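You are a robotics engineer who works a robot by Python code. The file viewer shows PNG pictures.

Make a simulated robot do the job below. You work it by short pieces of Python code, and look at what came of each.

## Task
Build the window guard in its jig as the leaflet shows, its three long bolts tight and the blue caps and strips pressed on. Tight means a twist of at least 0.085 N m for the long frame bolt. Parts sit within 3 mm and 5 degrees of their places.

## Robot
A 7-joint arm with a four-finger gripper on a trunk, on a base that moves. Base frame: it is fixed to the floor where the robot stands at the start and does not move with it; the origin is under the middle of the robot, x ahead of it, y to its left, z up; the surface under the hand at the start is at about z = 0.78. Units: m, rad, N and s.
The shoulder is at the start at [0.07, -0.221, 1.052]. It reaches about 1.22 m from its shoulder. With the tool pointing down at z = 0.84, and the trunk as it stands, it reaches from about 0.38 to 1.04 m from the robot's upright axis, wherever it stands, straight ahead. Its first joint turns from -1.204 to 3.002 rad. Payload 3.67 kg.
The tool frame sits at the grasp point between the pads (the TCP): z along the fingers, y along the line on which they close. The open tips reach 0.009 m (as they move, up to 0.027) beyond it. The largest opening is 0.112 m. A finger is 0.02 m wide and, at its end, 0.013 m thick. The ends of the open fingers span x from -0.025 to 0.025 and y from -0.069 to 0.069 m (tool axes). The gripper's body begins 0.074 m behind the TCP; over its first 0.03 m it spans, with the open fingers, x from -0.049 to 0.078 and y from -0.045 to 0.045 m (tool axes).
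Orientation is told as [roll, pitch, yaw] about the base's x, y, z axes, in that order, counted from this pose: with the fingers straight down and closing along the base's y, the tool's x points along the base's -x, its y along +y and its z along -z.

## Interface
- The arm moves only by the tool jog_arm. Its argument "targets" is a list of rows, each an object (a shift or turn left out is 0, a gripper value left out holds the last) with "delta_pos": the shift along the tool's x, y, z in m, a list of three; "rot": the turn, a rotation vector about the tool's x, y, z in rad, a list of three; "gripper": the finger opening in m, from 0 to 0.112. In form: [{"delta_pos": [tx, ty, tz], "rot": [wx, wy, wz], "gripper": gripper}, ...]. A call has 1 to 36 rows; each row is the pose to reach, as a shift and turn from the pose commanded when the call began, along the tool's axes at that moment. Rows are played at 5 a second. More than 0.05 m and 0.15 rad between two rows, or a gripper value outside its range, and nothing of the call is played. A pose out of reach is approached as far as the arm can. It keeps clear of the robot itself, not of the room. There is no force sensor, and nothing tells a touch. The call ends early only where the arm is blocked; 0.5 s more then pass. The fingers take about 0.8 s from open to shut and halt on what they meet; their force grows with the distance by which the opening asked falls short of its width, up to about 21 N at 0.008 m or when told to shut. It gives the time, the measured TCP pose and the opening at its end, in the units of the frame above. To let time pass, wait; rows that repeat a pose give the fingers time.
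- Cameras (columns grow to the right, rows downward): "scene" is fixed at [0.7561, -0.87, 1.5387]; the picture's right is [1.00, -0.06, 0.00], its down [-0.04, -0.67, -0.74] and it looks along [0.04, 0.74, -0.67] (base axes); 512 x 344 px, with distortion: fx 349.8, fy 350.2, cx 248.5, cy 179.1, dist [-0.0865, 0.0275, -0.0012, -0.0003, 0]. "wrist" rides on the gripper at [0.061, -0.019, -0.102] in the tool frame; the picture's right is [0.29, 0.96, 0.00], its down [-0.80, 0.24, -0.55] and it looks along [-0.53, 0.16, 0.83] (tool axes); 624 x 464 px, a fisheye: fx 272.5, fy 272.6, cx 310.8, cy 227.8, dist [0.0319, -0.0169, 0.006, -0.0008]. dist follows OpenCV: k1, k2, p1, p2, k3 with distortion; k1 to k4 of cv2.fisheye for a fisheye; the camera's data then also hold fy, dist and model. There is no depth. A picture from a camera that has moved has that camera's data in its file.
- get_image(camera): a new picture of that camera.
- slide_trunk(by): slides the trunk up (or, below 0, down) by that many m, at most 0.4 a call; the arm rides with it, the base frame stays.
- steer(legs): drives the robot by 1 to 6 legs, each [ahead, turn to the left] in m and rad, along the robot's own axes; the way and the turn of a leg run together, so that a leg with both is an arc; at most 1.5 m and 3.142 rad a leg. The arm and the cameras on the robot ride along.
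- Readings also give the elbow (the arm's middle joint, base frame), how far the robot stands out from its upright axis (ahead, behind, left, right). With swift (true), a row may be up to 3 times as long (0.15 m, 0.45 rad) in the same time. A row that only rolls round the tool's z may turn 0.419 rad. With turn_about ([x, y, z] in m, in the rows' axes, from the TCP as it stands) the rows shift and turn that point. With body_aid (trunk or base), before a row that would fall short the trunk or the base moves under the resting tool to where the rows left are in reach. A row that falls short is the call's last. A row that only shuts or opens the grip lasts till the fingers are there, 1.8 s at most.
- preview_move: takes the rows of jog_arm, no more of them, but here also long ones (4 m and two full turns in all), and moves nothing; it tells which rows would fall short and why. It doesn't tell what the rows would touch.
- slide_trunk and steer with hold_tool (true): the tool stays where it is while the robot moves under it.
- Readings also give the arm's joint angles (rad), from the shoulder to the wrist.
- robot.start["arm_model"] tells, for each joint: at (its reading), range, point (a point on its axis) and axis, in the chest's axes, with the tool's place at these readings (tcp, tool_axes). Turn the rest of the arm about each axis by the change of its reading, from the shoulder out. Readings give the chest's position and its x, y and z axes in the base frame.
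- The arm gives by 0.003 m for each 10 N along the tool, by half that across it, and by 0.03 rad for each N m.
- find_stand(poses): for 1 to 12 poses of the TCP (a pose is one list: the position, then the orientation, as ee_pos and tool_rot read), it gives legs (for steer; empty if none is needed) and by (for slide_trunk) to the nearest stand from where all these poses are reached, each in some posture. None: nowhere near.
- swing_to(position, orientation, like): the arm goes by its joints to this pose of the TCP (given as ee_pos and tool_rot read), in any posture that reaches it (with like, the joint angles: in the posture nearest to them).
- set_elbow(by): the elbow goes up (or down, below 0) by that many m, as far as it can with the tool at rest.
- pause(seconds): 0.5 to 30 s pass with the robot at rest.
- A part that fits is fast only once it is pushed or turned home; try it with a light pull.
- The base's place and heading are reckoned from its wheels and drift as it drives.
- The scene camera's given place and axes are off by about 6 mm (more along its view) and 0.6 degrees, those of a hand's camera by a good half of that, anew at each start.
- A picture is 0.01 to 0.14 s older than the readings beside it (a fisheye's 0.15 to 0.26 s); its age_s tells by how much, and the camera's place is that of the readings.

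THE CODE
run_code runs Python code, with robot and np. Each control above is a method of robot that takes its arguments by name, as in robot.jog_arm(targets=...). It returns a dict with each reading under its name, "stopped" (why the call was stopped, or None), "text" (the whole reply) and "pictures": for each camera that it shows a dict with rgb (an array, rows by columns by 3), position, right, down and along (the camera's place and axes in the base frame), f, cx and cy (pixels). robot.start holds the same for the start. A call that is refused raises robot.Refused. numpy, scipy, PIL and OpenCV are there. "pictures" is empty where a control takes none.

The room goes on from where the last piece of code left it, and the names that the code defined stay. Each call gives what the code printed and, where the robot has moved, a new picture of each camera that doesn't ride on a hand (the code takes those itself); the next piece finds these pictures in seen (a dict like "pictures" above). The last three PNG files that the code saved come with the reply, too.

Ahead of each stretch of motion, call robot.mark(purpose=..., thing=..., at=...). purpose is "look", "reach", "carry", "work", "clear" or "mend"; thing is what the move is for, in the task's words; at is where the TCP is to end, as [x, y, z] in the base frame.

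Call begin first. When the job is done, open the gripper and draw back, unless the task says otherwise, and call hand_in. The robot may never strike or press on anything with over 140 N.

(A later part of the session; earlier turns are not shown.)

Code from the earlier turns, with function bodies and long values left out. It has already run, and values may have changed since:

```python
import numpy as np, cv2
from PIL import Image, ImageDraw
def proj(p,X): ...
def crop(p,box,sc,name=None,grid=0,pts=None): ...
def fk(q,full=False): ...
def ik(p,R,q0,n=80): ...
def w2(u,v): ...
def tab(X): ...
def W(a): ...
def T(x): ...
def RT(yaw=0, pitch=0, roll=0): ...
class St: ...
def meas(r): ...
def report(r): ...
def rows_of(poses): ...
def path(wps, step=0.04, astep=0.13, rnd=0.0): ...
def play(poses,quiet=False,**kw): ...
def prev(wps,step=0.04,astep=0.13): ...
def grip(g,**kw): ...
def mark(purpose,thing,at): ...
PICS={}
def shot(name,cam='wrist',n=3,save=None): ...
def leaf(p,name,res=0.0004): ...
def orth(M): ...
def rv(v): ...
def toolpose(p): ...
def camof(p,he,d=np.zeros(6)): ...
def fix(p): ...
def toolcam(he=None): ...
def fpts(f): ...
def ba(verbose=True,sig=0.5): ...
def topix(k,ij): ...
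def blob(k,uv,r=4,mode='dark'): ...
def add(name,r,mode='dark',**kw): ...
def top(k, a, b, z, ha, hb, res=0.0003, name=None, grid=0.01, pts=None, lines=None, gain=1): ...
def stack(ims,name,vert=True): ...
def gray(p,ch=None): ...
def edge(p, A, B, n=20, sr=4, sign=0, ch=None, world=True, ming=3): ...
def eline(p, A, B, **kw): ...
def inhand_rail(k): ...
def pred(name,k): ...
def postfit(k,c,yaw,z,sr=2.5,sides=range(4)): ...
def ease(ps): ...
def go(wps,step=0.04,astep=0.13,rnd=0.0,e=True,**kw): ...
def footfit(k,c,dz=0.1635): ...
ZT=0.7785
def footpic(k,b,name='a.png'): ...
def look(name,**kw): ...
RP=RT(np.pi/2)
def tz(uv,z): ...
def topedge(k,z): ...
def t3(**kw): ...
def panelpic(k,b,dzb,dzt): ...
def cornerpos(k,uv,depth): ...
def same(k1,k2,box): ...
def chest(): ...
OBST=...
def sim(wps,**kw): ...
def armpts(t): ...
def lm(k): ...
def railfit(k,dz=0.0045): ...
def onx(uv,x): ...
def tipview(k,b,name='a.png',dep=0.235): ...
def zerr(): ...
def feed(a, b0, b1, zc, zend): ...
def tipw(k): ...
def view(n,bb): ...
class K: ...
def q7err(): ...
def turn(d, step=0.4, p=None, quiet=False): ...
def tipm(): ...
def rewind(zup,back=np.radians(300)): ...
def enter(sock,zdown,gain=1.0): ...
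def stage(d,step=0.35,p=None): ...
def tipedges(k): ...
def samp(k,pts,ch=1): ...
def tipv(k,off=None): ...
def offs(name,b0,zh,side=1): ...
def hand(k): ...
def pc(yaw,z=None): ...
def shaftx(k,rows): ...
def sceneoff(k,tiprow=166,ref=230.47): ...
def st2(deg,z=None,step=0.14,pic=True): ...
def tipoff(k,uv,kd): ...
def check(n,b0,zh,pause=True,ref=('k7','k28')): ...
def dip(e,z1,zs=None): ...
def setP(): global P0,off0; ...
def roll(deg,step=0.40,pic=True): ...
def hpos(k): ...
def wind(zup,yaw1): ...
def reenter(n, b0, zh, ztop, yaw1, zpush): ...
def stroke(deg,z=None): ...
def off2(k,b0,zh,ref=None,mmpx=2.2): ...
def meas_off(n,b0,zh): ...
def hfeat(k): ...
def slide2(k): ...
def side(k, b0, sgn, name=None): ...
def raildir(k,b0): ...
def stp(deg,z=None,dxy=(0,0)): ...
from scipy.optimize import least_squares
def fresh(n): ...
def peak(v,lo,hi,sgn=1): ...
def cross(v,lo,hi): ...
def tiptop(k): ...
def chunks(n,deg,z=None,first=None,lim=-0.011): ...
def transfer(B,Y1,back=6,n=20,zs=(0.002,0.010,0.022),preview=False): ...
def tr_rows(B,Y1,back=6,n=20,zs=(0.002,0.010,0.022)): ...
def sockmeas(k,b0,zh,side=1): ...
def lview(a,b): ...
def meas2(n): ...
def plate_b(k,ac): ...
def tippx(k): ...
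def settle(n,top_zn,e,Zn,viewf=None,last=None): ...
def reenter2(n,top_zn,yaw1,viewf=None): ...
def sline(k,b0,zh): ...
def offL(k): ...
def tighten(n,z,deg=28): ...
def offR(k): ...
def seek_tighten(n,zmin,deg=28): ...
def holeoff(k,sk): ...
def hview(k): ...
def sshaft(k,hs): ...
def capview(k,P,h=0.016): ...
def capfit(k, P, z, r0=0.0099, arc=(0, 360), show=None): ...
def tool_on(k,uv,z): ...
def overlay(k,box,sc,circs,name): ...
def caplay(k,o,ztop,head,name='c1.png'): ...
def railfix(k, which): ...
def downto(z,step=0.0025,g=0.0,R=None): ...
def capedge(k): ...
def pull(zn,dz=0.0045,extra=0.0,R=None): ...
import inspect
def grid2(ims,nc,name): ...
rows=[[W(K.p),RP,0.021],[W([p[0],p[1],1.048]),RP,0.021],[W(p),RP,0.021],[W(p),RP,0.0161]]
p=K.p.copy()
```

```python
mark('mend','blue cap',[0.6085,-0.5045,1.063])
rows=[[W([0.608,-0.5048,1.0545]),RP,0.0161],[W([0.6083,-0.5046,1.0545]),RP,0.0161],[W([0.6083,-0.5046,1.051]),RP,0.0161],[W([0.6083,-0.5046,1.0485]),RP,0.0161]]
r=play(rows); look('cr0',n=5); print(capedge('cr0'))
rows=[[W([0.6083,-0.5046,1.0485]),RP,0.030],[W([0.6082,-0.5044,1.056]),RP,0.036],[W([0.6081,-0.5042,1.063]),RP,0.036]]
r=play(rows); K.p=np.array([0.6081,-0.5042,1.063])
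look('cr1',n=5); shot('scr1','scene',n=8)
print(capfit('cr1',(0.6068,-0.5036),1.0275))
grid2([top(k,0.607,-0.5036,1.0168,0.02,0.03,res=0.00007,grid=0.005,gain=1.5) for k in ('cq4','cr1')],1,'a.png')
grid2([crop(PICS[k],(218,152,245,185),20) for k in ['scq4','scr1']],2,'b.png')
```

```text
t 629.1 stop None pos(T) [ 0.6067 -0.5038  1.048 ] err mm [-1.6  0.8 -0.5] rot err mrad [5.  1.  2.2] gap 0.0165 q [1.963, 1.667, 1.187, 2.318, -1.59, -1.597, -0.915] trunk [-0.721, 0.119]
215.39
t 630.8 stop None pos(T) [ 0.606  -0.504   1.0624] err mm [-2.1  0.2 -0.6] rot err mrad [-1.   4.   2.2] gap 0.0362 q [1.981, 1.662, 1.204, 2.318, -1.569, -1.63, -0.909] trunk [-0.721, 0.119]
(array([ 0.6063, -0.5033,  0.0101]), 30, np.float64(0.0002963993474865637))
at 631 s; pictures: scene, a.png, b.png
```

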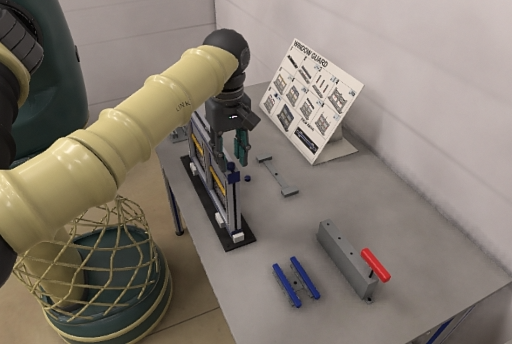

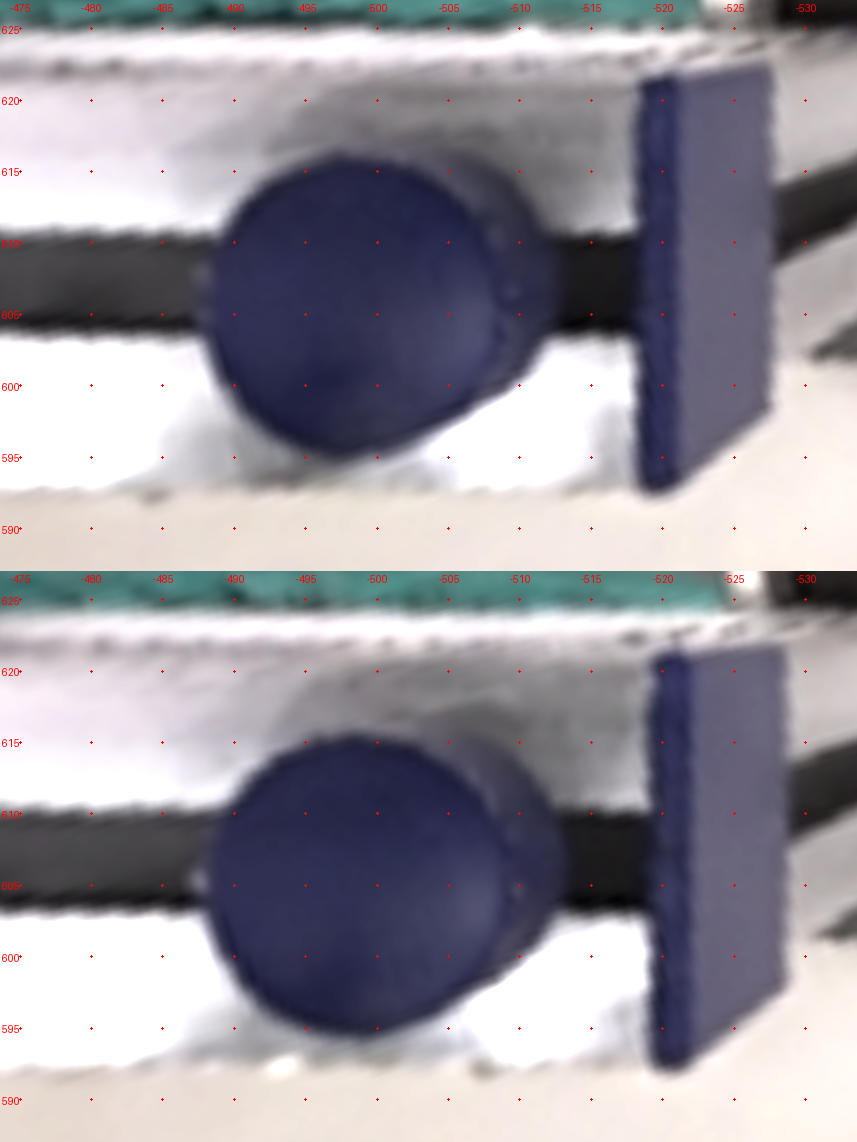

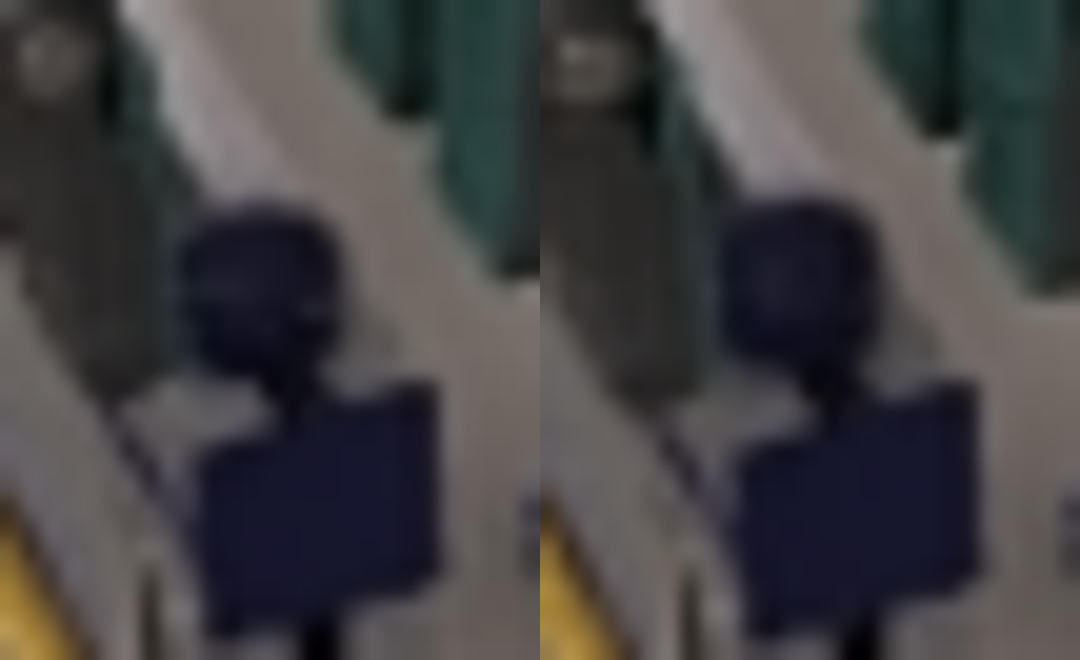

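```python
from scipy.ndimage import map_coordinates, gaussian_filter
def reg(I0,I1,mask,ch=None):
    # shift (dx,dy) with I1(x+d)=g*I0(x)+o
    yy,xx=np.nonzero(mask)
    def res(v):
        out=[]
        for c in range(3):
            a=I0[yy,xx,c]; b=map_coordinates(I1[...,c],[yy+v[1],xx+v[0]],order=3)
            out.append(b-v[2]*a-v[3])
        return np.concatenate(out)
    f=least_squares(res,[0,0,1,0],loss='soft_l1',f_scale=3); return np.round(f.x[:2],3)
S=lambda k:PICS[k]['rgb'].astype(float)
yy,xx=np.mgrid[:344,:512]
mcap=(np.hypot(xx-230.5,yy-166)<5.8)&(xx>227.5)&(yy<169)
mend=(xx>226)&(xx<242)&(yy>173)&(yy<186)
for k in ('scq2','scq7','scr1'):
    print(k,'cap',reg(S('scq4'),S(k),mcap),'end',reg(S('scq4'),S(k),mend))
TT=lambda k:np.array(top(k,0.607,-0.5036,1.0168,0.02,0.03,res=0.0002,grid=0,gain=1.0)).astype(float)
I0=TT('cq4'); yy,xx=np.mgrid[:I0.shape[0],:I0.shape[1]]; B=-0.5036+0.03-xx*0.0002; A=0.627-yy*0.0002
mc=(np.abs(np.hypot(A-0.6055,B+0.4982)-0.0106)<0.0015)&(B>-0.503)&(np.abs(A-0.607)>0.0045)
mb=(np.abs(np.hypot(A-0.6069,B+0.5029)-0.0097)<0.0015)&(B<-0.507)
me=(B<-0.516)&(B>-0.530)&(A>0.590)&(A<0.6225)
for k in ('cq2','cr1'):
    I1=TT(k); e=reg(I0,I1,me)*0.2
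    print(k,'top far rim (db,da) mm',-(reg(I0,I1,mc)*0.2-e),'bottom near rim',-(reg(I0,I1,mb)*0.2-e),'end',-e)
```

```text
scq2 cap [-0.038  0.008] end [-0.003 -0.014]
scq7 cap [-0.268  0.697] end [ 0.008 -0.014]
scr1 cap [-0.064 -0.437] end [ 0.004 -0.007]
cq2 top far rim (db,da) mm [0.2316 0.1702] bottom near rim [0.0536 0.0702] end [-0.8048 -0.279 ]
cr1 top far rim (db,da) mm [ 0.6242 -0.112 ] bottom near rim [ 0.4714 -0.0208] end [-0.9606 -0.4358]
at 631 s; pictures: none, as the robot has not moved
```

```python
mark('work','blue cap',[0.6087,-0.5048,1.056])
P=lambda z:W([0.6087,-0.5048,z])
rows=[[W([0.6085,-0.5045,1.063]),RP,0.0],[P(1.059),RP,0.0],[P(1.055),RP,0.0],[P(1.051),RP,0.0],[P(1.047),RP,0.0]]
r=play(rows)
mark('clear','blue cap',[0.6081,-0.5042,1.063])
rows=[[P(1.056),RP,0.0],[W([0.6081,-0.5042,1.063]),RP,0.0],[W([0.6081,-0.5042,1.063]),RP,0.036]]
r=play(rows); K.p=np.array([0.6081,-0.5042,1.063])
look('cr2',n=5); shot('scr2','scene',n=8)
print('scene cap',reg(S('scq4'),S('scr2'),mcap))
I1=TT('cr2'); e=reg(I0,I1,me)*0.2
print('top far rim (db,da) mm',-(reg(I0,I1,mc)*0.2-e),'bottom near rim',-(reg(I0,I1,mb)*0.2-e),'end',-e)
grid2([top(k,0.607,-0.5036,1.0168,0.02,0.03,res=0.00007,grid=0.005,gain=1.5) for k in ('cq4','cr2')],1,'a.png')
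```

```text
t 633.0 stop None pos(T) [ 0.6061 -0.5052  1.0568] err mm [-2.6 -0.4  9.8] rot err mrad [-3.  -3.   0.2] gap 0.0002 q [1.974, 1.663, 1.194, 2.318, -1.585, -1.614, -0.911] trunk [-0.721, 0.119]
t 634.1 stop None pos(T) [ 0.6053 -0.5034  1.0623] err mm [-2.8  0.8 -0.7] rot err mrad [-0.   4.   2.2] gap 0.0363 q [1.984, 1.663, 1.203, 2.321, -1.567, -1.63, -0.908] trunk [-0.721, 0.119]
scene cap [-0.006 -0.   ]
top far rim (db,da) mm [-0.0652  0.1798] bottom near rim [0.1276 0.0014] end [-0.3056 -0.6078]
at 635 s; pictures: scene, a.png
```

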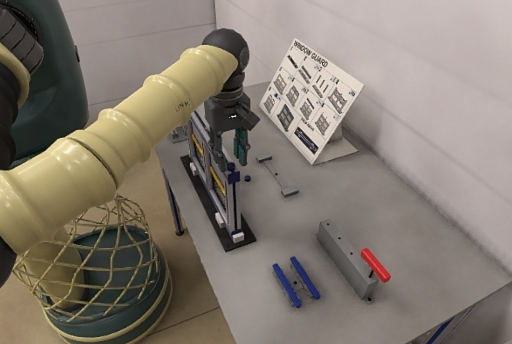

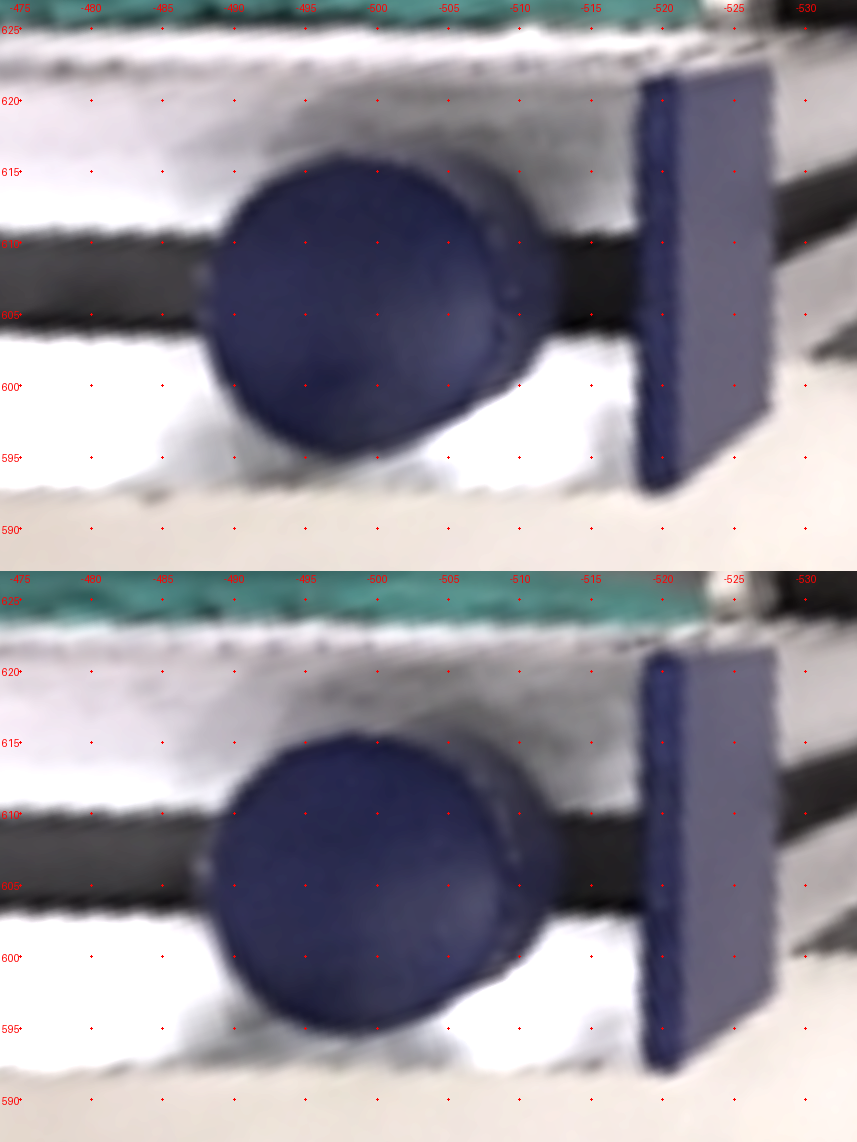

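```python
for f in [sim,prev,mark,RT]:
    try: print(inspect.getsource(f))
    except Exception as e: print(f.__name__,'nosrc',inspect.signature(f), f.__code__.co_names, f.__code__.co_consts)
print(OBST)
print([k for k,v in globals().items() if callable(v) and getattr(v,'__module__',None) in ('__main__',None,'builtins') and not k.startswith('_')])
print(St.last['text'])
```

```text
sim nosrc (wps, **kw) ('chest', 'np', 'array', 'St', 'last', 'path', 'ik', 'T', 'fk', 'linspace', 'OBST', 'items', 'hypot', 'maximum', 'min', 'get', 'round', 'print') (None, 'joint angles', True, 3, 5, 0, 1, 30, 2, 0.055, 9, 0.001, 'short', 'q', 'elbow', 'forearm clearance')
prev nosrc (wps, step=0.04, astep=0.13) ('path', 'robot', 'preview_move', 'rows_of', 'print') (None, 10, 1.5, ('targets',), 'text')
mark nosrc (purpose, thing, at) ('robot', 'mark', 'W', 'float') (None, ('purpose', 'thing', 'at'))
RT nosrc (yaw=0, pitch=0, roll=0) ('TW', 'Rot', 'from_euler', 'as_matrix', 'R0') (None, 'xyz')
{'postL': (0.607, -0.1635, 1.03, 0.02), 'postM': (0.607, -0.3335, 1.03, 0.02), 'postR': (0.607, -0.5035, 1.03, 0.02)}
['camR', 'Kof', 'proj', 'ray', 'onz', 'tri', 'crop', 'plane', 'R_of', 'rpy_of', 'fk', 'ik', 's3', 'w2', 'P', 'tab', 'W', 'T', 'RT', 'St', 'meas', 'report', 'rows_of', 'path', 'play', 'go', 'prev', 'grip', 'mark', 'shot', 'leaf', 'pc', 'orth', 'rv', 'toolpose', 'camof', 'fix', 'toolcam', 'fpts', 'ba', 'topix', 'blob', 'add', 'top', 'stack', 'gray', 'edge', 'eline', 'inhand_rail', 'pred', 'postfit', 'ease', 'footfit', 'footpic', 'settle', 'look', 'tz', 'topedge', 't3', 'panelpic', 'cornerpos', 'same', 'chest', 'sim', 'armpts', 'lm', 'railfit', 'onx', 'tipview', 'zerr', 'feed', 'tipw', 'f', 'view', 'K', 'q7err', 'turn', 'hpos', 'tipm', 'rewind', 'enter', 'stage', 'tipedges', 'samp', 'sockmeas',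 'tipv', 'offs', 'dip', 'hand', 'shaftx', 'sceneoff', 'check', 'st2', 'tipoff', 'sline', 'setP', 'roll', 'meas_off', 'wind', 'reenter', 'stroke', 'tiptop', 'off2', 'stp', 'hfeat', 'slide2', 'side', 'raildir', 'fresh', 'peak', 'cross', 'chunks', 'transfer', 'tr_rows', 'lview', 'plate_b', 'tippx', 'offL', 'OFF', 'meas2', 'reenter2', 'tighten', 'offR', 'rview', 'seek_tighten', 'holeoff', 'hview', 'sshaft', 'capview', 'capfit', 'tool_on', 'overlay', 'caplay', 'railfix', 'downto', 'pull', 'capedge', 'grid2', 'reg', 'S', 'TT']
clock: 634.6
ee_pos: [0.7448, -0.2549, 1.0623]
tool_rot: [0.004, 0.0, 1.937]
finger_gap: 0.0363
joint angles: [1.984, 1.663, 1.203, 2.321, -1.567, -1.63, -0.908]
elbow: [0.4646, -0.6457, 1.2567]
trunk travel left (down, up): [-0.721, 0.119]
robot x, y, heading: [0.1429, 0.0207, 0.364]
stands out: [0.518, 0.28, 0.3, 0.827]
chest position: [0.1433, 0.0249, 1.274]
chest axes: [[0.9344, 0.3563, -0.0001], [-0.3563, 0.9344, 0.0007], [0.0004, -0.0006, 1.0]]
at 635 s; pictures: none, as the robot has not moved
```

```python
OBST.clear()
for i,b in enumerate(np.linspace(-0.51,-0.155,13)): OBST['r%d'%i]=(0.607,b,1.017,0.015)
OBST['capR']=(0.607,-0.5036,1.030,0.01)
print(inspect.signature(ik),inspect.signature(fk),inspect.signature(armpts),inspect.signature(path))
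print(capfit('cr2',(0.7315,-0.314),ZT+0.0095))
wps=[(W([0.62,-0.49,1.085]),RP,0.042),(W([0.7315,-0.36,1.07]),RP,0.042),(W([0.7315,-0.314,0.95]),RP,0.042),(W([0.7315,-0.314,0.8072]),RP,0.034)]
sim(wps)
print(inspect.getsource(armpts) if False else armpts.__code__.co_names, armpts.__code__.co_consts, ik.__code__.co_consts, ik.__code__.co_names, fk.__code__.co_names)
Image.fromarray(np.clip(PICS['cr2']['rgb'],0,255).astype(np.uint8)).resize((1248,928),Image.LANCZOS).save('a.png')
```

```text
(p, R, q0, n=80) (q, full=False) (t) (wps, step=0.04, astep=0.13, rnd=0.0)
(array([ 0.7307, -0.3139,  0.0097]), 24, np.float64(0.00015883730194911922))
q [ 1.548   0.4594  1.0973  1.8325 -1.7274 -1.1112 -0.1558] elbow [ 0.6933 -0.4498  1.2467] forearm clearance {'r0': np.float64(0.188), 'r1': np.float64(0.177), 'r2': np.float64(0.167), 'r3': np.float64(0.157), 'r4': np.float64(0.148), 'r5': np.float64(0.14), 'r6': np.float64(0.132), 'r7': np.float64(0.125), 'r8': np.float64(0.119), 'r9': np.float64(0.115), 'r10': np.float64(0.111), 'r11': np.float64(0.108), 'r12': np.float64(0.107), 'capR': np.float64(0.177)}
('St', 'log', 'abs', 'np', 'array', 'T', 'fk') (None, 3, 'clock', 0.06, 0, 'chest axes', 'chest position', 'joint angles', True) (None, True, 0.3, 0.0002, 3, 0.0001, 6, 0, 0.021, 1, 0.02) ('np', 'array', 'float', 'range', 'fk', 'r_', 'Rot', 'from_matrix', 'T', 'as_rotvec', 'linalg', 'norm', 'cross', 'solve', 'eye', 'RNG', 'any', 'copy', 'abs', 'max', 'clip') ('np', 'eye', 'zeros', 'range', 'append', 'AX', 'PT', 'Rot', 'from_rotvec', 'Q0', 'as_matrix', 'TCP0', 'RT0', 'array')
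at 635 s; pictures: a.png
```

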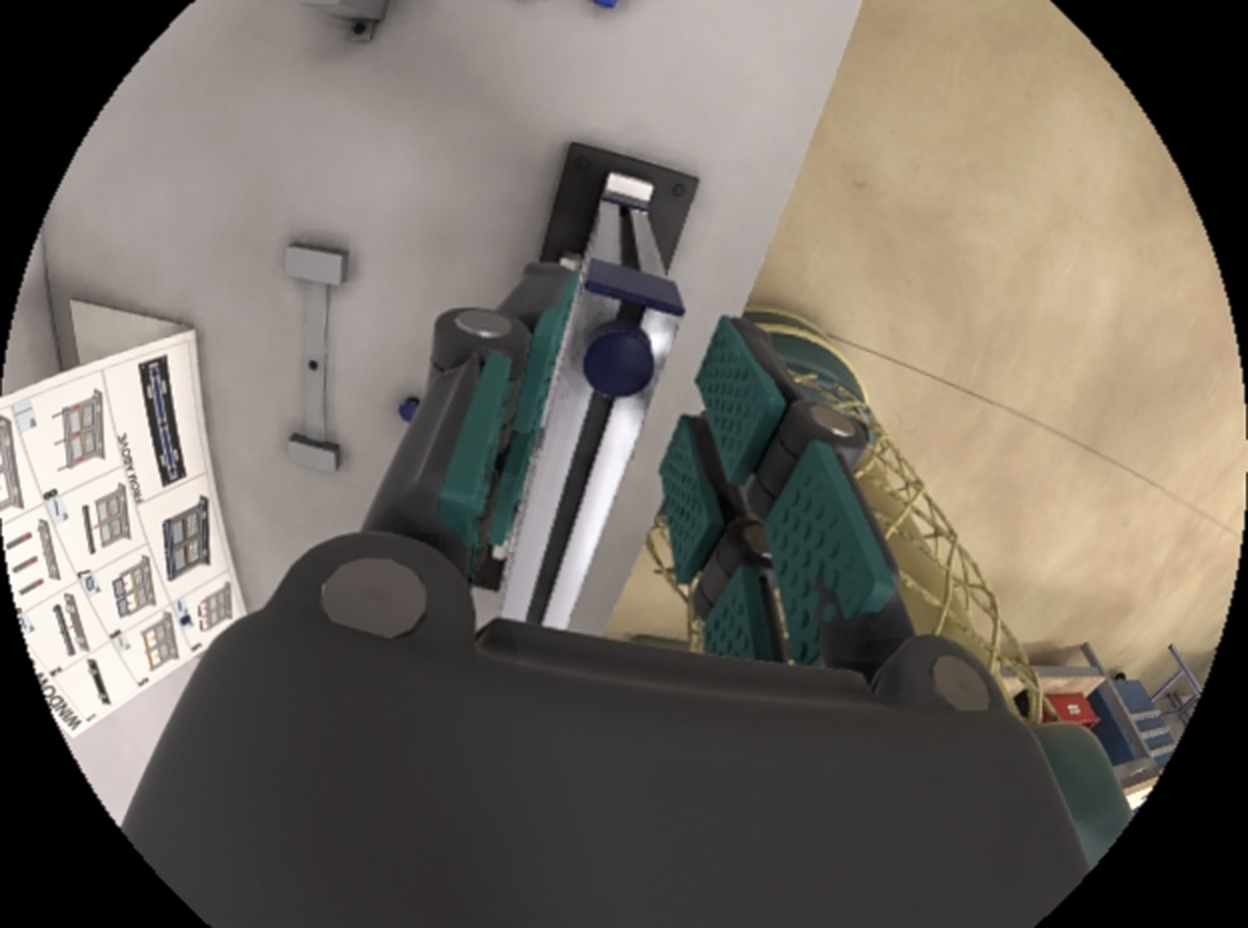

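```python
wps=[([0.62,-0.49,1.085],RP,0.042),([0.7315,-0.36,1.07],RP,0.042),([0.7315,-0.314,0.95],RP,0.042),([0.7315,-0.314,0.8072],RP,0.034)]
pp=path(wps); print(len(pp), T(pp[-1][0]), pp[-1][0])
sim(wps)
sim(wps[:3]+[([0.7315,-0.314,0.875],RP,0.034)])
print(St.log[-1].keys() if isinstance(St.log[-1],dict) else type(St.log[-1]))
rows=[]
for r in St.log:
    try:
        rows.append((r['clock'],*np.round(T(np.array(r['ee_pos'])),3),*np.round(T(np.array(r['elbow'])),3),r['trunk travel left (down, up)'][1] if 'trunk travel left (down, up)' in r else 0))
    except Exception as e: pass
last=None
for x in rows:
    if x[3]<0.9 and x[1]>0.68 and (last is None or np.hypot(x[1]-last[1],x[2]-last[2])>0.03): print(np.array(x)); last=x
```

```text
14 [ 0.7315 -0.314   0.8072] [ 0.7954 -0.033   0.8072]
q [ 1.575   1.0231  1.0241  2.0633 -1.8465 -1.0972 -0.464 ] elbow [ 0.5109 -0.6761  1.2565] forearm clearance {'r0': np.float64(0.058), 'r1': np.float64(0.048), 'r2': np.float64(0.039), 'r3': np.float64(0.034), 'r4': np.float64(0.032), 'r5': np.float64(0.034), 'r6': np.float64(0.04), 'r7': np.float64(0.049), 'r8': np.float64(0.06), 'r9': np.float64(0.073), 'r10': np.float64(0.09), 'r11': np.float64(0.11), 'r12': np.float64(0.132), 'capR': np.float64(0.047)}
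q [ 1.6673  1.0659  1.0597  2.1247 -1.7637 -1.1856 -0.486 ] elbow [ 0.4932 -0.6881  1.2834] forearm clearance {'r0': np.float64(0.103), 'r1': np.float64(0.094), 'r2': np.float64(0.086), 'r3': np.float64(0.08), 'r4': np.float64(0.077), 'r5': np.float64(0.075), 'r6': np.float64(0.076), 'r7': np.float64(0.08), 'r8': np.float64(0.086), 'r9': np.float64(0.096), 'r10': np.float64(0.11), 'r11': np.float64(0.128), 'r12': np.float64(0.148), 'capR': np.float64(0.091)}
<class 'tuple'>
at 635 s; pictures: none, as the robot has not moved
```

```python
def fclear(r=None):
    r=St.last if r is None else r
    E=T(np.array(r['elbow'])); p,R=meas(r)[:2]; Wc=T(p-R[:,2]*0.2215)
    pts=Wc+np.linspace(0,1,40)[:,None]*(E-Wc)
    d=np.sqrt(np.maximum(np.abs(pts[:,0]-0.607)-0.015,0)**2+np.maximum(np.abs(pts[:,1]+0.3335)-0.19,0)**2+np.maximum(pts[:,2]-1.017,0)**2)
    print('elbow(T)',np.round(E,3),'wrist',np.round(Wc,3),'axis to rail',round(d.min(),3))
mark('reach','blue cap',[0.7315,-0.314,0.8072])
wps=[([0.612,-0.50,1.08],RP,0.042),([0.725,-0.40,1.075],RP,0.042),([0.733,-0.315,0.97],RP,0.042),([0.733,-0.315,0.875],RP,0.042)]
r=go(wps,rnd=0.04); fclear()
look('cs1',n=5); print(capfit('cs1',(0.7315,-0.314),ZT+0.0095))
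top('cs1',0.7315,-0.314,ZT+0.0095,0.03,0.04,res=0.0001,name='a.png',gain=1.3)
```

```text
t 637.6 stop None pos(T) [ 0.7314 -0.314   0.8767] err mm [-1.6  1.   1.7] rot err mrad [-0.   4.   2.2] gap 0.042 q [1.639, 1.077, 1.11, 2.129, -1.759, -1.218, -0.494] trunk [-0.721, 0.119]
elbow(T) [ 0.49  -0.691  1.272] wrist [ 0.732 -0.314  1.098] axis to rail 0.13
(array([ 0.7298, -0.314 ,  0.0103]), 35, np.float64(0.00010691869074128644))
at 638 s; pictures: scene, a.png
```

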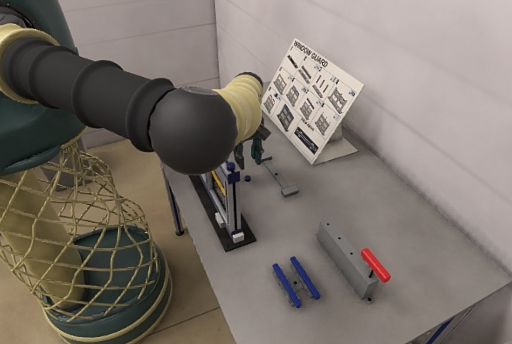

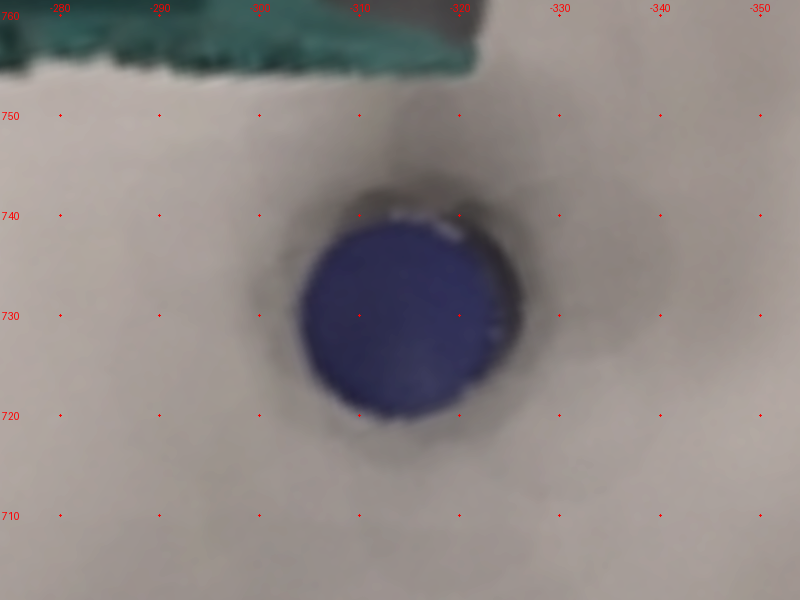

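```python
r=go([([0.7316,-0.315,0.83],RP,0.036),([0.7316,-0.315,0.8072],RP,0.034)]); fclear()
r=grip(0.0)
look('cs2',n=5); print(capedge('cs2'))
grid2([crop(PICS[k],(265,125,365,235),7) for k in ['cp2','cs2']],2,'a.png')
```

```text
t 639.7 stop None pos(T) [ 0.7291 -0.3145  0.8084] err mm [-2.5  0.5  1.2] rot err mrad [-3.  -2.   1.2] gap 0.0338 q [1.545, 1.038, 1.072, 2.073, -1.855, -1.127, -0.468] trunk [-0.721, 0.119]
elbow(T) [ 0.505 -0.68   1.244] wrist [ 0.729 -0.314  1.03 ] axis to rail 0.083
t 640.5 stop None pos(T) [ 0.7293 -0.315   0.8081] err mm [-2.3  0.   0.9] rot err mrad [-3.  -2.   1.2] gap 0.0166 q [1.545, 1.038, 1.072, 2.073, -1.854, -1.127, -0.469] trunk [-0.721, 0.119]
214.08
at 641 s; pictures: scene, a.png
```

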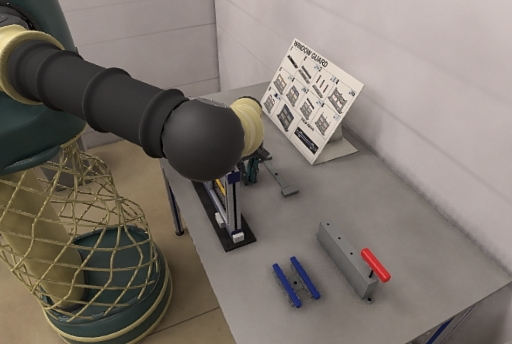

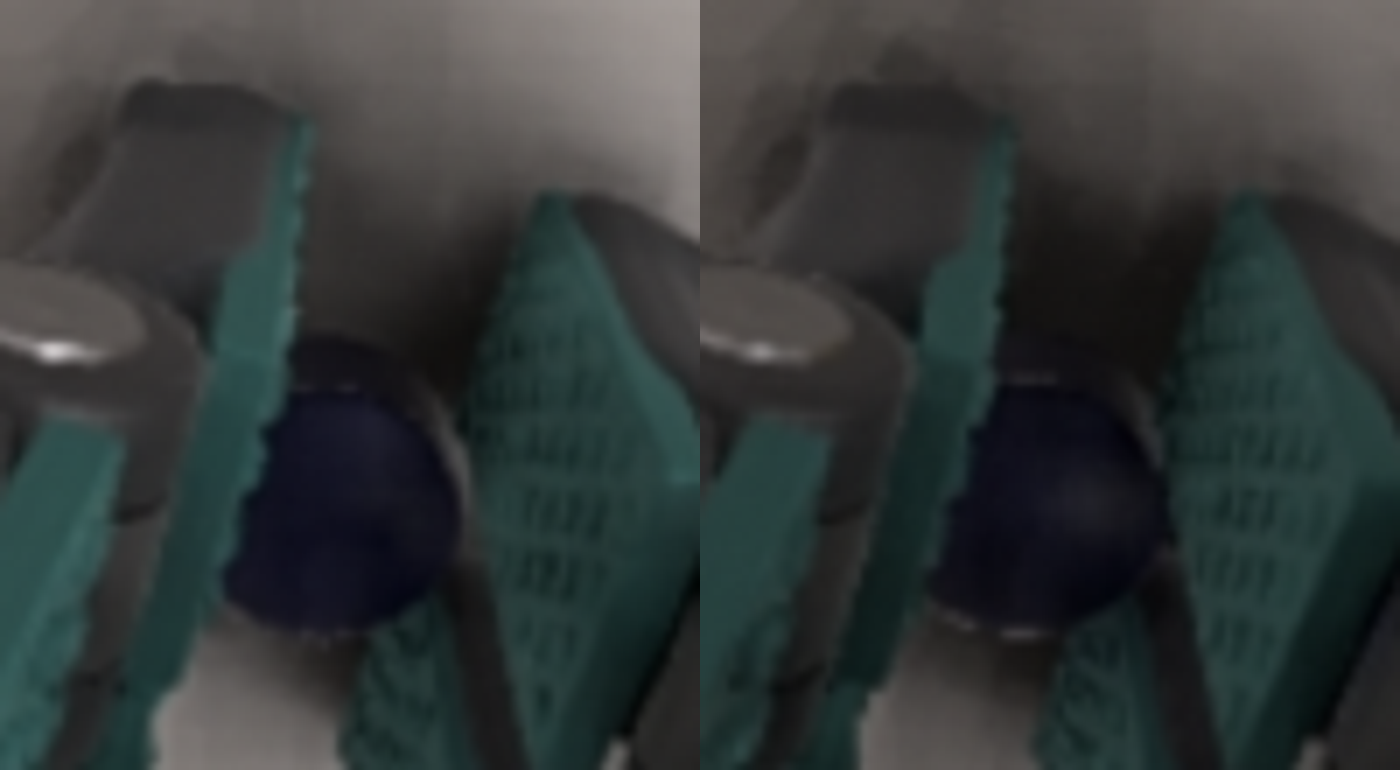

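```python
mark('carry','blue cap',[0.6085,-0.3343,1.046])
wps=[([0.7316,-0.315,0.90],RP,0.0),([0.725,-0.32,1.085],RP,0.0),([0.6085,-0.3343,1.088],RP,0.0),([0.6085,-0.3343,1.08],RP,0.0)]
r=go(wps,rnd=0.04); K.p=np.array([0.6085,-0.3343,1.08])
look('cs3',n=5); print(capedge('cs3'))
top('cs3',0.607,-0.3335,1.0225,0.02,0.03,res=0.00007,grid=0.005,gain=1.3,name='a.png',pts=[(0.6068,-0.3335)])
top('cp3',0.607,-0.5036,1.0225,0.02,0.03,res=0.00007,grid=0.005,gain=1.3,name='b.png',pts=[(0.6068,-0.5036)])
```

```text
t 643.9 stop None pos(T) [ 0.6084 -0.3326  1.0791] err mm [-0.1  1.7 -0.9] rot err mrad [-3.  -2.   1.2] gap 0.0166 q [1.944, 1.335, 1.25, 2.463, -1.484, -1.532, -0.459] trunk [-0.721, 0.119]
215.0
at 644 s; pictures: scene, a.png, b.png
```

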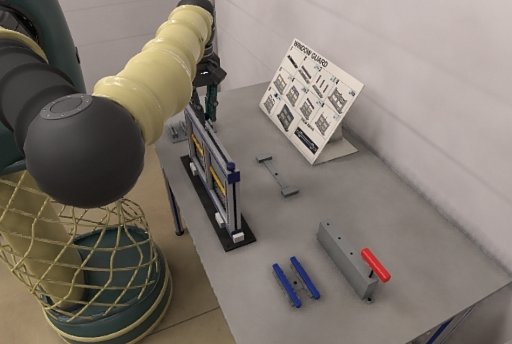

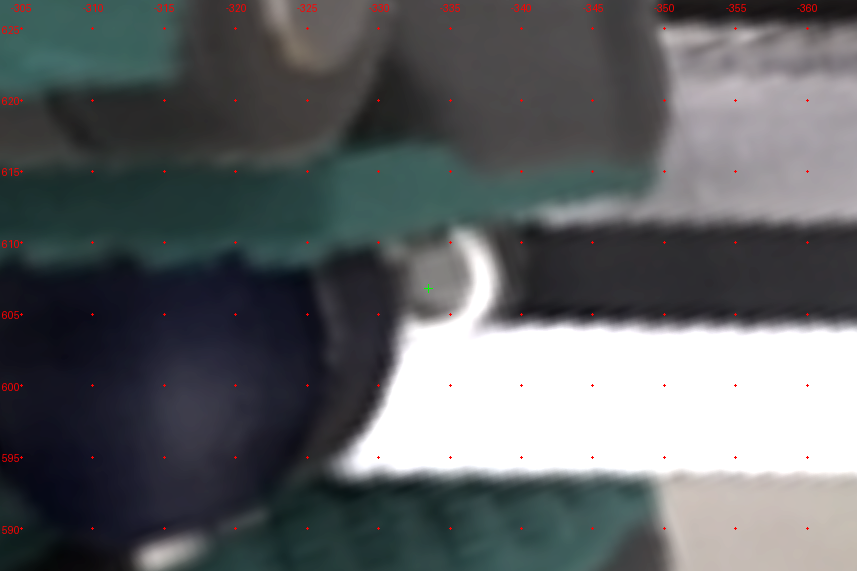

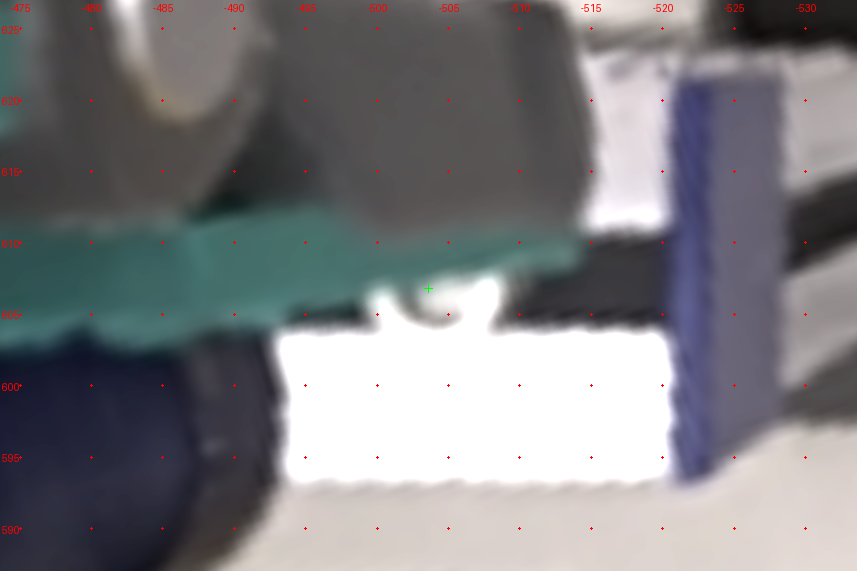

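```python
P=lambda z:W([0.6084,-0.3348,z])
r=play([[P(z),RP,0.0] for z in (1.070,1.061,1.055,1.051,1.048,1.0455)]); K.p=np.array([0.6084,-0.3348,1.0455])
look('cs4',n=5); print(capedge('cs4'))
grid2([crop(PICS[k],(265,125,365,235),7) for k in ['cq1','cs4']],2,'a.png')
```

```text
t 645.9 stop None pos(T) [ 0.6075 -0.3332  1.0463] err mm [-0.9  1.6  0.8] rot err mrad [-1.  -2.   1.2] gap 0.0166 q [1.904, 1.337, 1.203, 2.464, -1.557, -1.485, -0.457] trunk [-0.721, 0.119]
214.14
at 646 s; pictures: scene, a.png
```

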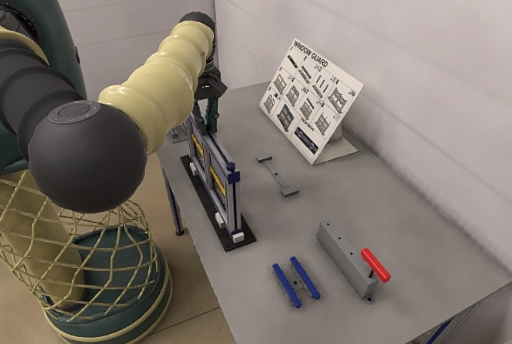

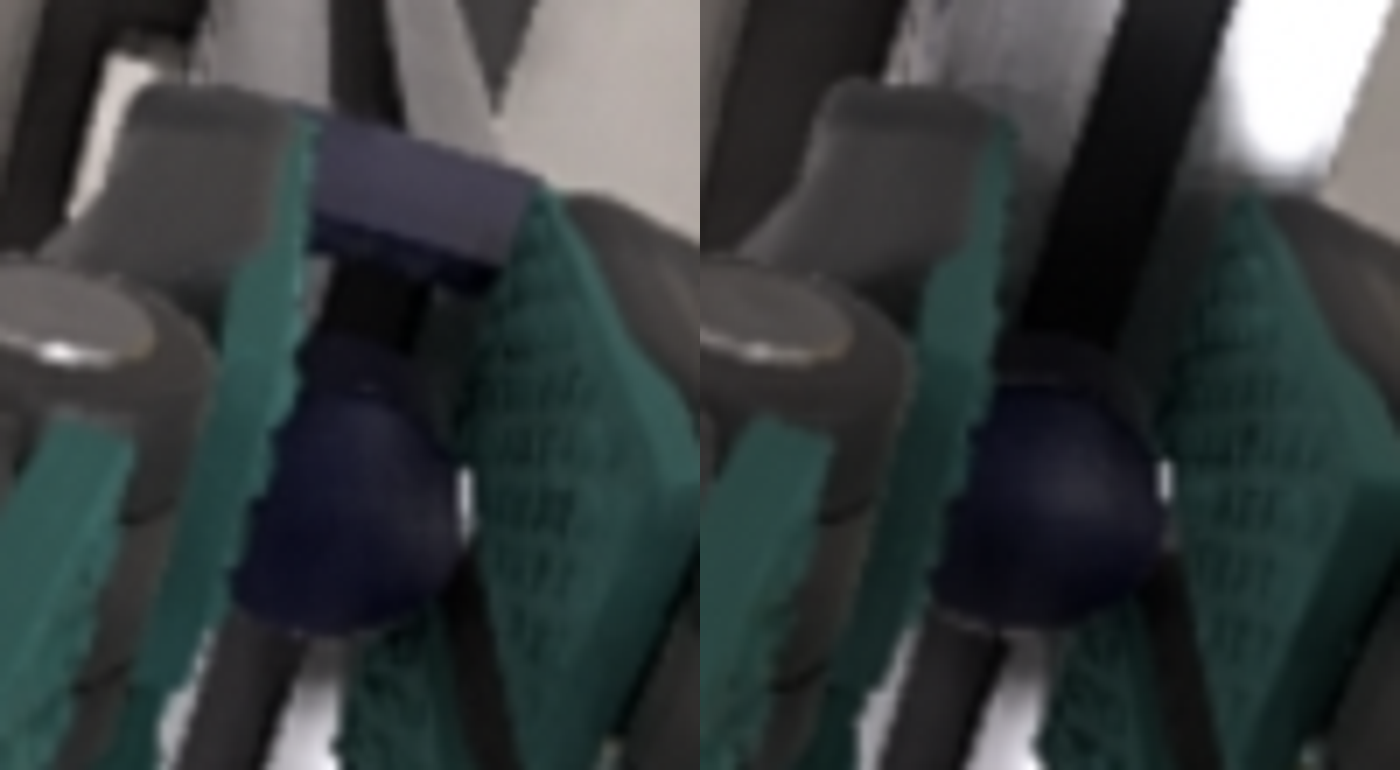

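```python
mark('work','blue cap',[0.6084,-0.3348,1.045])
r=play([[P(z),RP,0.0] for z in (1.042,1.039,1.037)])
look('cs5',n=3); print(capedge('cs5'))
mark('clear','blue cap',[0.6084,-0.3345,1.063])
r=play([[P(1.0435),RP,0.0],[P(1.0435),RP,0.026],[P(1.053),RP,0.036],[W([0.6084,-0.3345,1.063]),RP,0.036]]); K.p=np.array([0.6084,-0.3345,1.063])
look('cs6',n=5); shot('scs6','scene',n=8)
print(capfit('cs6',(0.607,-0.3335),1.0275))
grid2([top('cr2',0.607,-0.5036,1.0168,0.02,0.03,res=0.00007,grid=0.005,gain=1.5),top('cs6',0.607,-0.3335,1.0168,0.02,0.03,res=0.00007,grid=0.005,gain=1.5)],1,'a.png')
```

```text
t 647.1 stop None pos(T) [ 0.6061 -0.3327  1.0447] err mm [-2.3  2.1  7.7] rot err mrad [-2.  -5.   2.2] gap 0.0166 q [1.904, 1.335, 1.199, 2.466, -1.564, -1.482, -0.457] trunk [-0.721, 0.119]
214.7
t 649.1 stop None pos(T) [ 0.6064 -0.3315  1.0627] err mm [-2.   3.  -0.3] rot err mrad [ 0.  -5.   2.2] gap 0.0353 q [1.939, 1.335, 1.211, 2.47, -1.522, -1.503, -0.456] trunk [-0.721, 0.119]
(array([ 0.6072, -0.3348,  0.0107]), 29, np.float64(0.0004107259599225807))
at 650 s; pictures: scene, a.png
```

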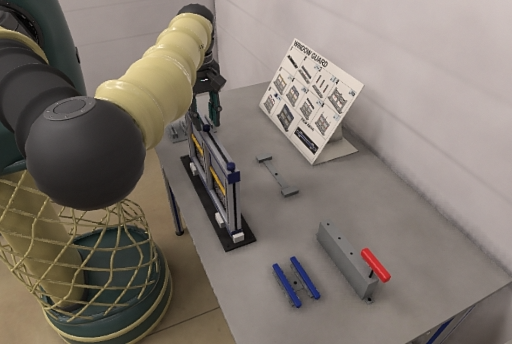

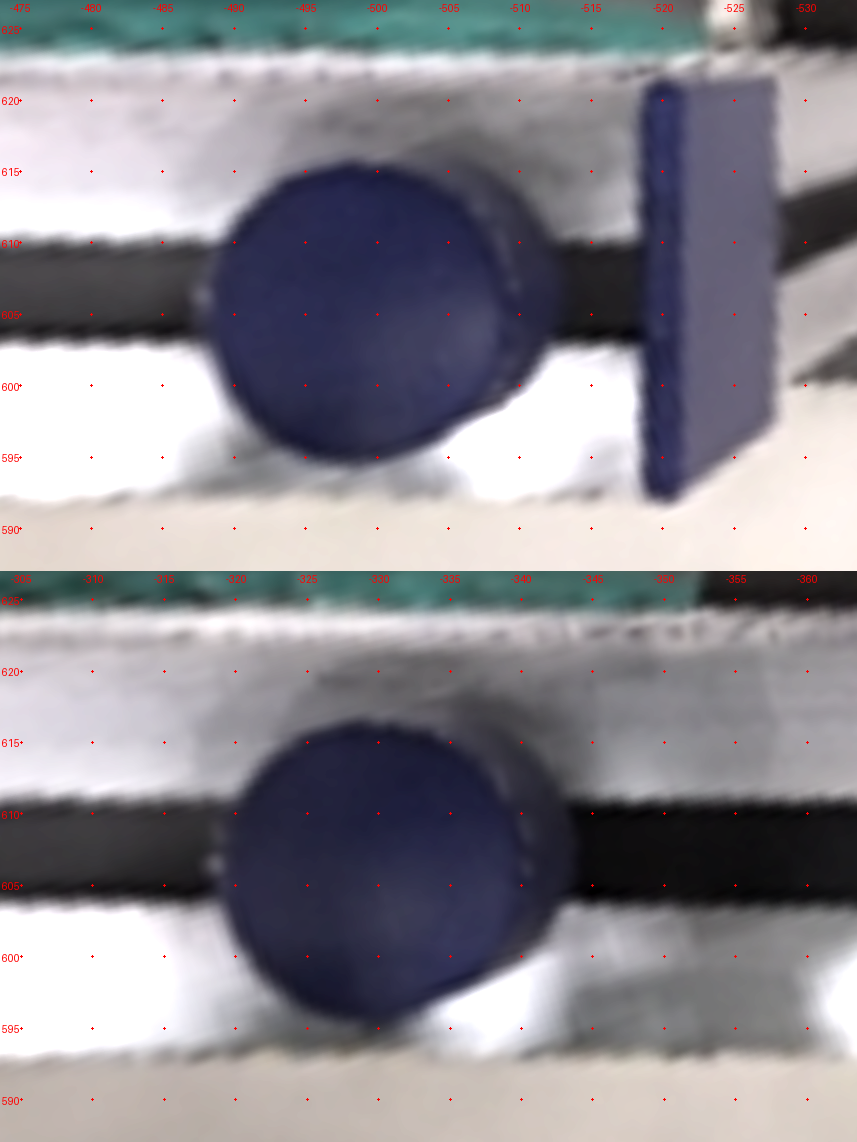

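```python
OBST['capM']=(0.607,-0.3335,1.030,0.01)
wps=[([0.615,-0.32,1.085],RP,0.042),([0.66,-0.05,1.075],RP,0.042),([0.675,0.20,0.97],RP,0.042),([0.675,0.221,0.875],RP,0.042),([0.675,0.221,0.8072],RP,0.034)]
sim(wps); prev(wps)
Image.fromarray(np.clip(PICS['cs6']['rgb'],0,255).astype(np.uint8)).resize((1248,928),Image.LANCZOS).save('a.png')
# earlier pictures that show the third cap well
best=[]
for k,p in PICS.items():
    if p['rgb'].shape[0]!=464: continue
    C=T(np.array(p['position'])); d=np.linalg.norm(C-[0.673,0.222,ZT]); uv=proj(p,np.array([W([0.673,0.222,ZT+0.01])]))[0]
    if d<0.5 and 20<uv[0]<600 and 10<uv[1]<300: best.append((round(d,3),k,np.round(uv)))
print(sorted(best,key=lambda x:x[0])[:8])
k=sorted(best,key=lambda x:x[0])[0][1]
top(k,0.66,0.15,ZT,0.15,0.2,res=0.0004,grid=0.02,name='b.png')
```

```text
q [ 1.5194 -0.0051  1.1322  1.7388 -1.7042 -1.1494  0.2134] elbow [ 0.7319 -0.2127  1.2295] forearm clearance {'r0': np.float64(0.25), 'r1': np.float64(0.246), 'r2': np.float64(0.242), 'r3': np.float64(0.239), 'r4': np.float64(0.237), 'r5': np.float64(0.223), 'r6': np.float64(0.21), 'r7': np.float64(0.197), 'r8': np.float64(0.185), 'r9': np.float64(0.172), 'r10': np.float64(0.16), 'r11': np.float64(0.147), 'r12': np.float64(0.135), 'capR': np.float64(0.238), 'capM': np.float64(0.203)}
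every row is in reach
[(np.float64(0.309), 'p2', array([178., 292.])), (np.float64(0.335), 'q1', array([231., 271.])), (np.float64(0.35), 'p1', array([195., 257.])), (np.float64(0.359), 'y2', array([583., 287.])), (np.float64(0.378), 'y1', array([562., 263.]))]
at 650 s; pictures: scene, a.png, b.png
```

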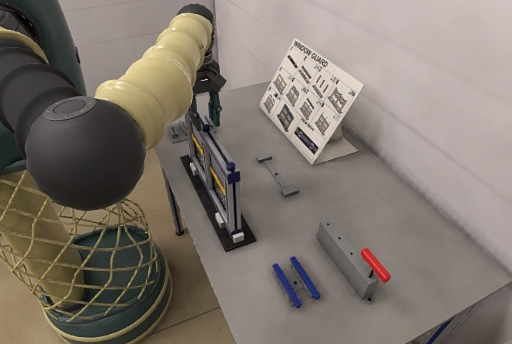

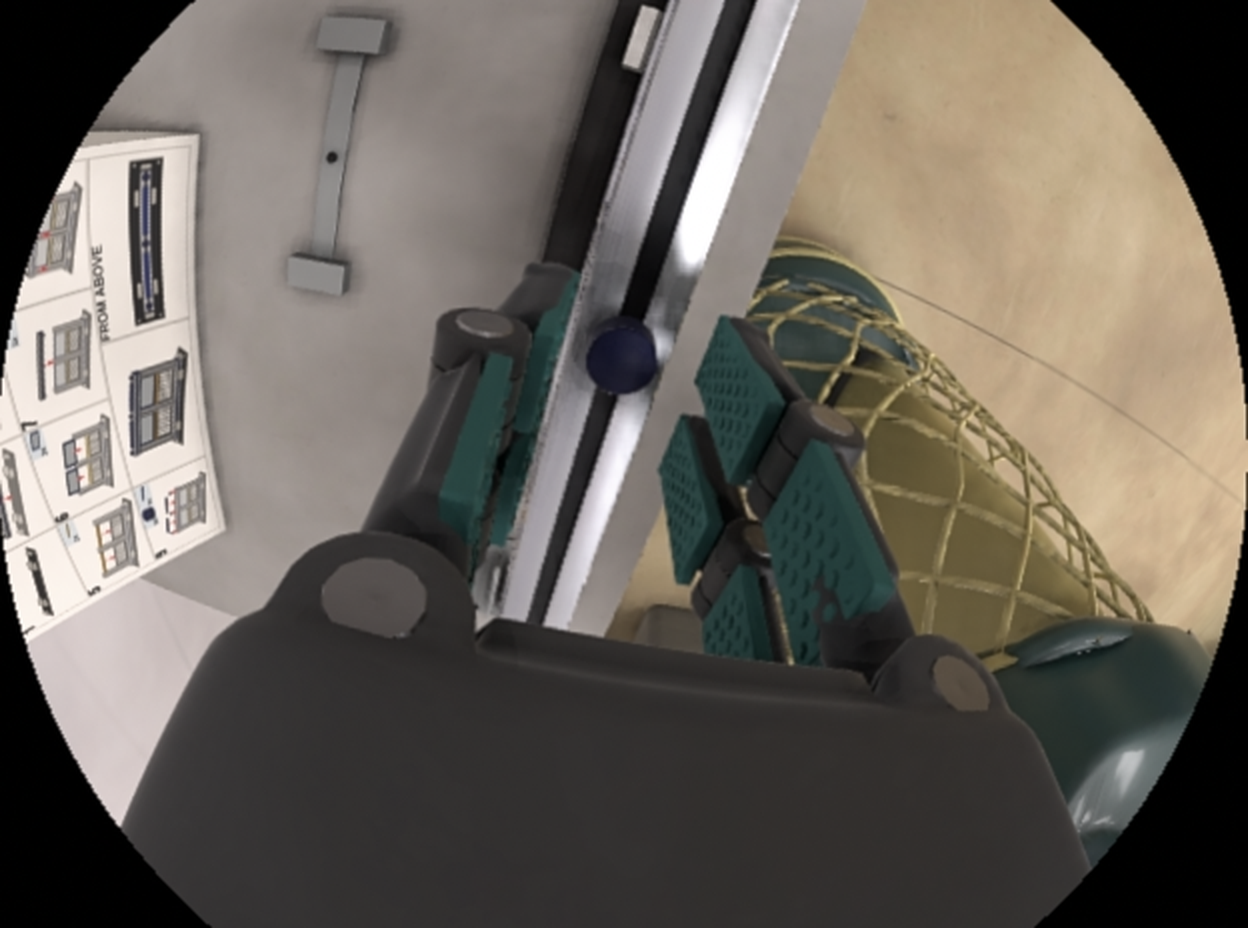

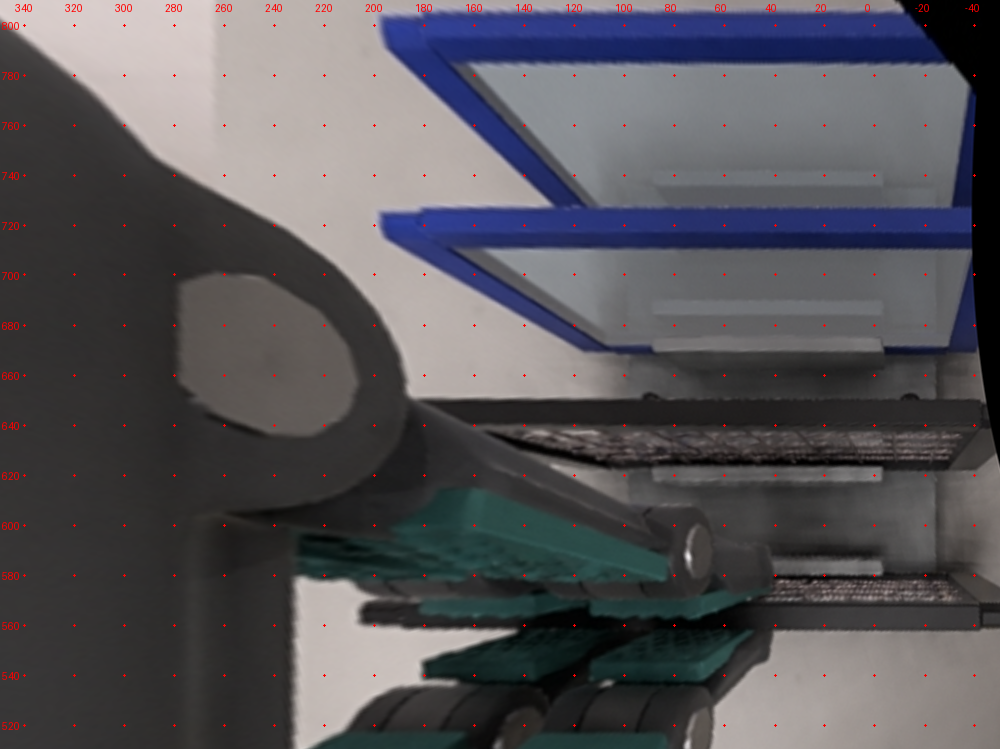

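```python
mark('reach','blue cap',[0.673,0.222,0.8072])
wps=[([0.615,-0.32,1.085],RP,0.042),([0.66,-0.05,1.075],RP,0.042),([0.675,0.205,0.96],RP,0.042),([0.675,0.221,0.875],RP,0.042)]
r=go(wps,rnd=0.05); fclear()
look('ct1',n=5)
top('ct1',0.673,0.222,ZT+0.0095,0.04,0.05,res=0.00012,name='a.png',gain=1.3)
try: print(capfit('ct1',(0.673,0.222),ZT+0.0095))
except Exception as e: print(e)
```

```text
t 654.0 stop None pos(T) [0.6716 0.2223 0.8745] err mm [-3.4  1.3 -0.5] rot err mrad [ 0.  -3.   2.2] gap 0.0415 q [1.578, 0.023, 1.216, 1.799, -1.649, -1.225, 0.218] trunk [-0.721, 0.119]
elbow(T) [ 0.733 -0.225  1.26 ] wrist [0.671 0.222 1.096] axis to rail 0.219
operands could not be broadcast together with shapes (0,) (2,)
at 655 s; pictures: scene, a.png
```

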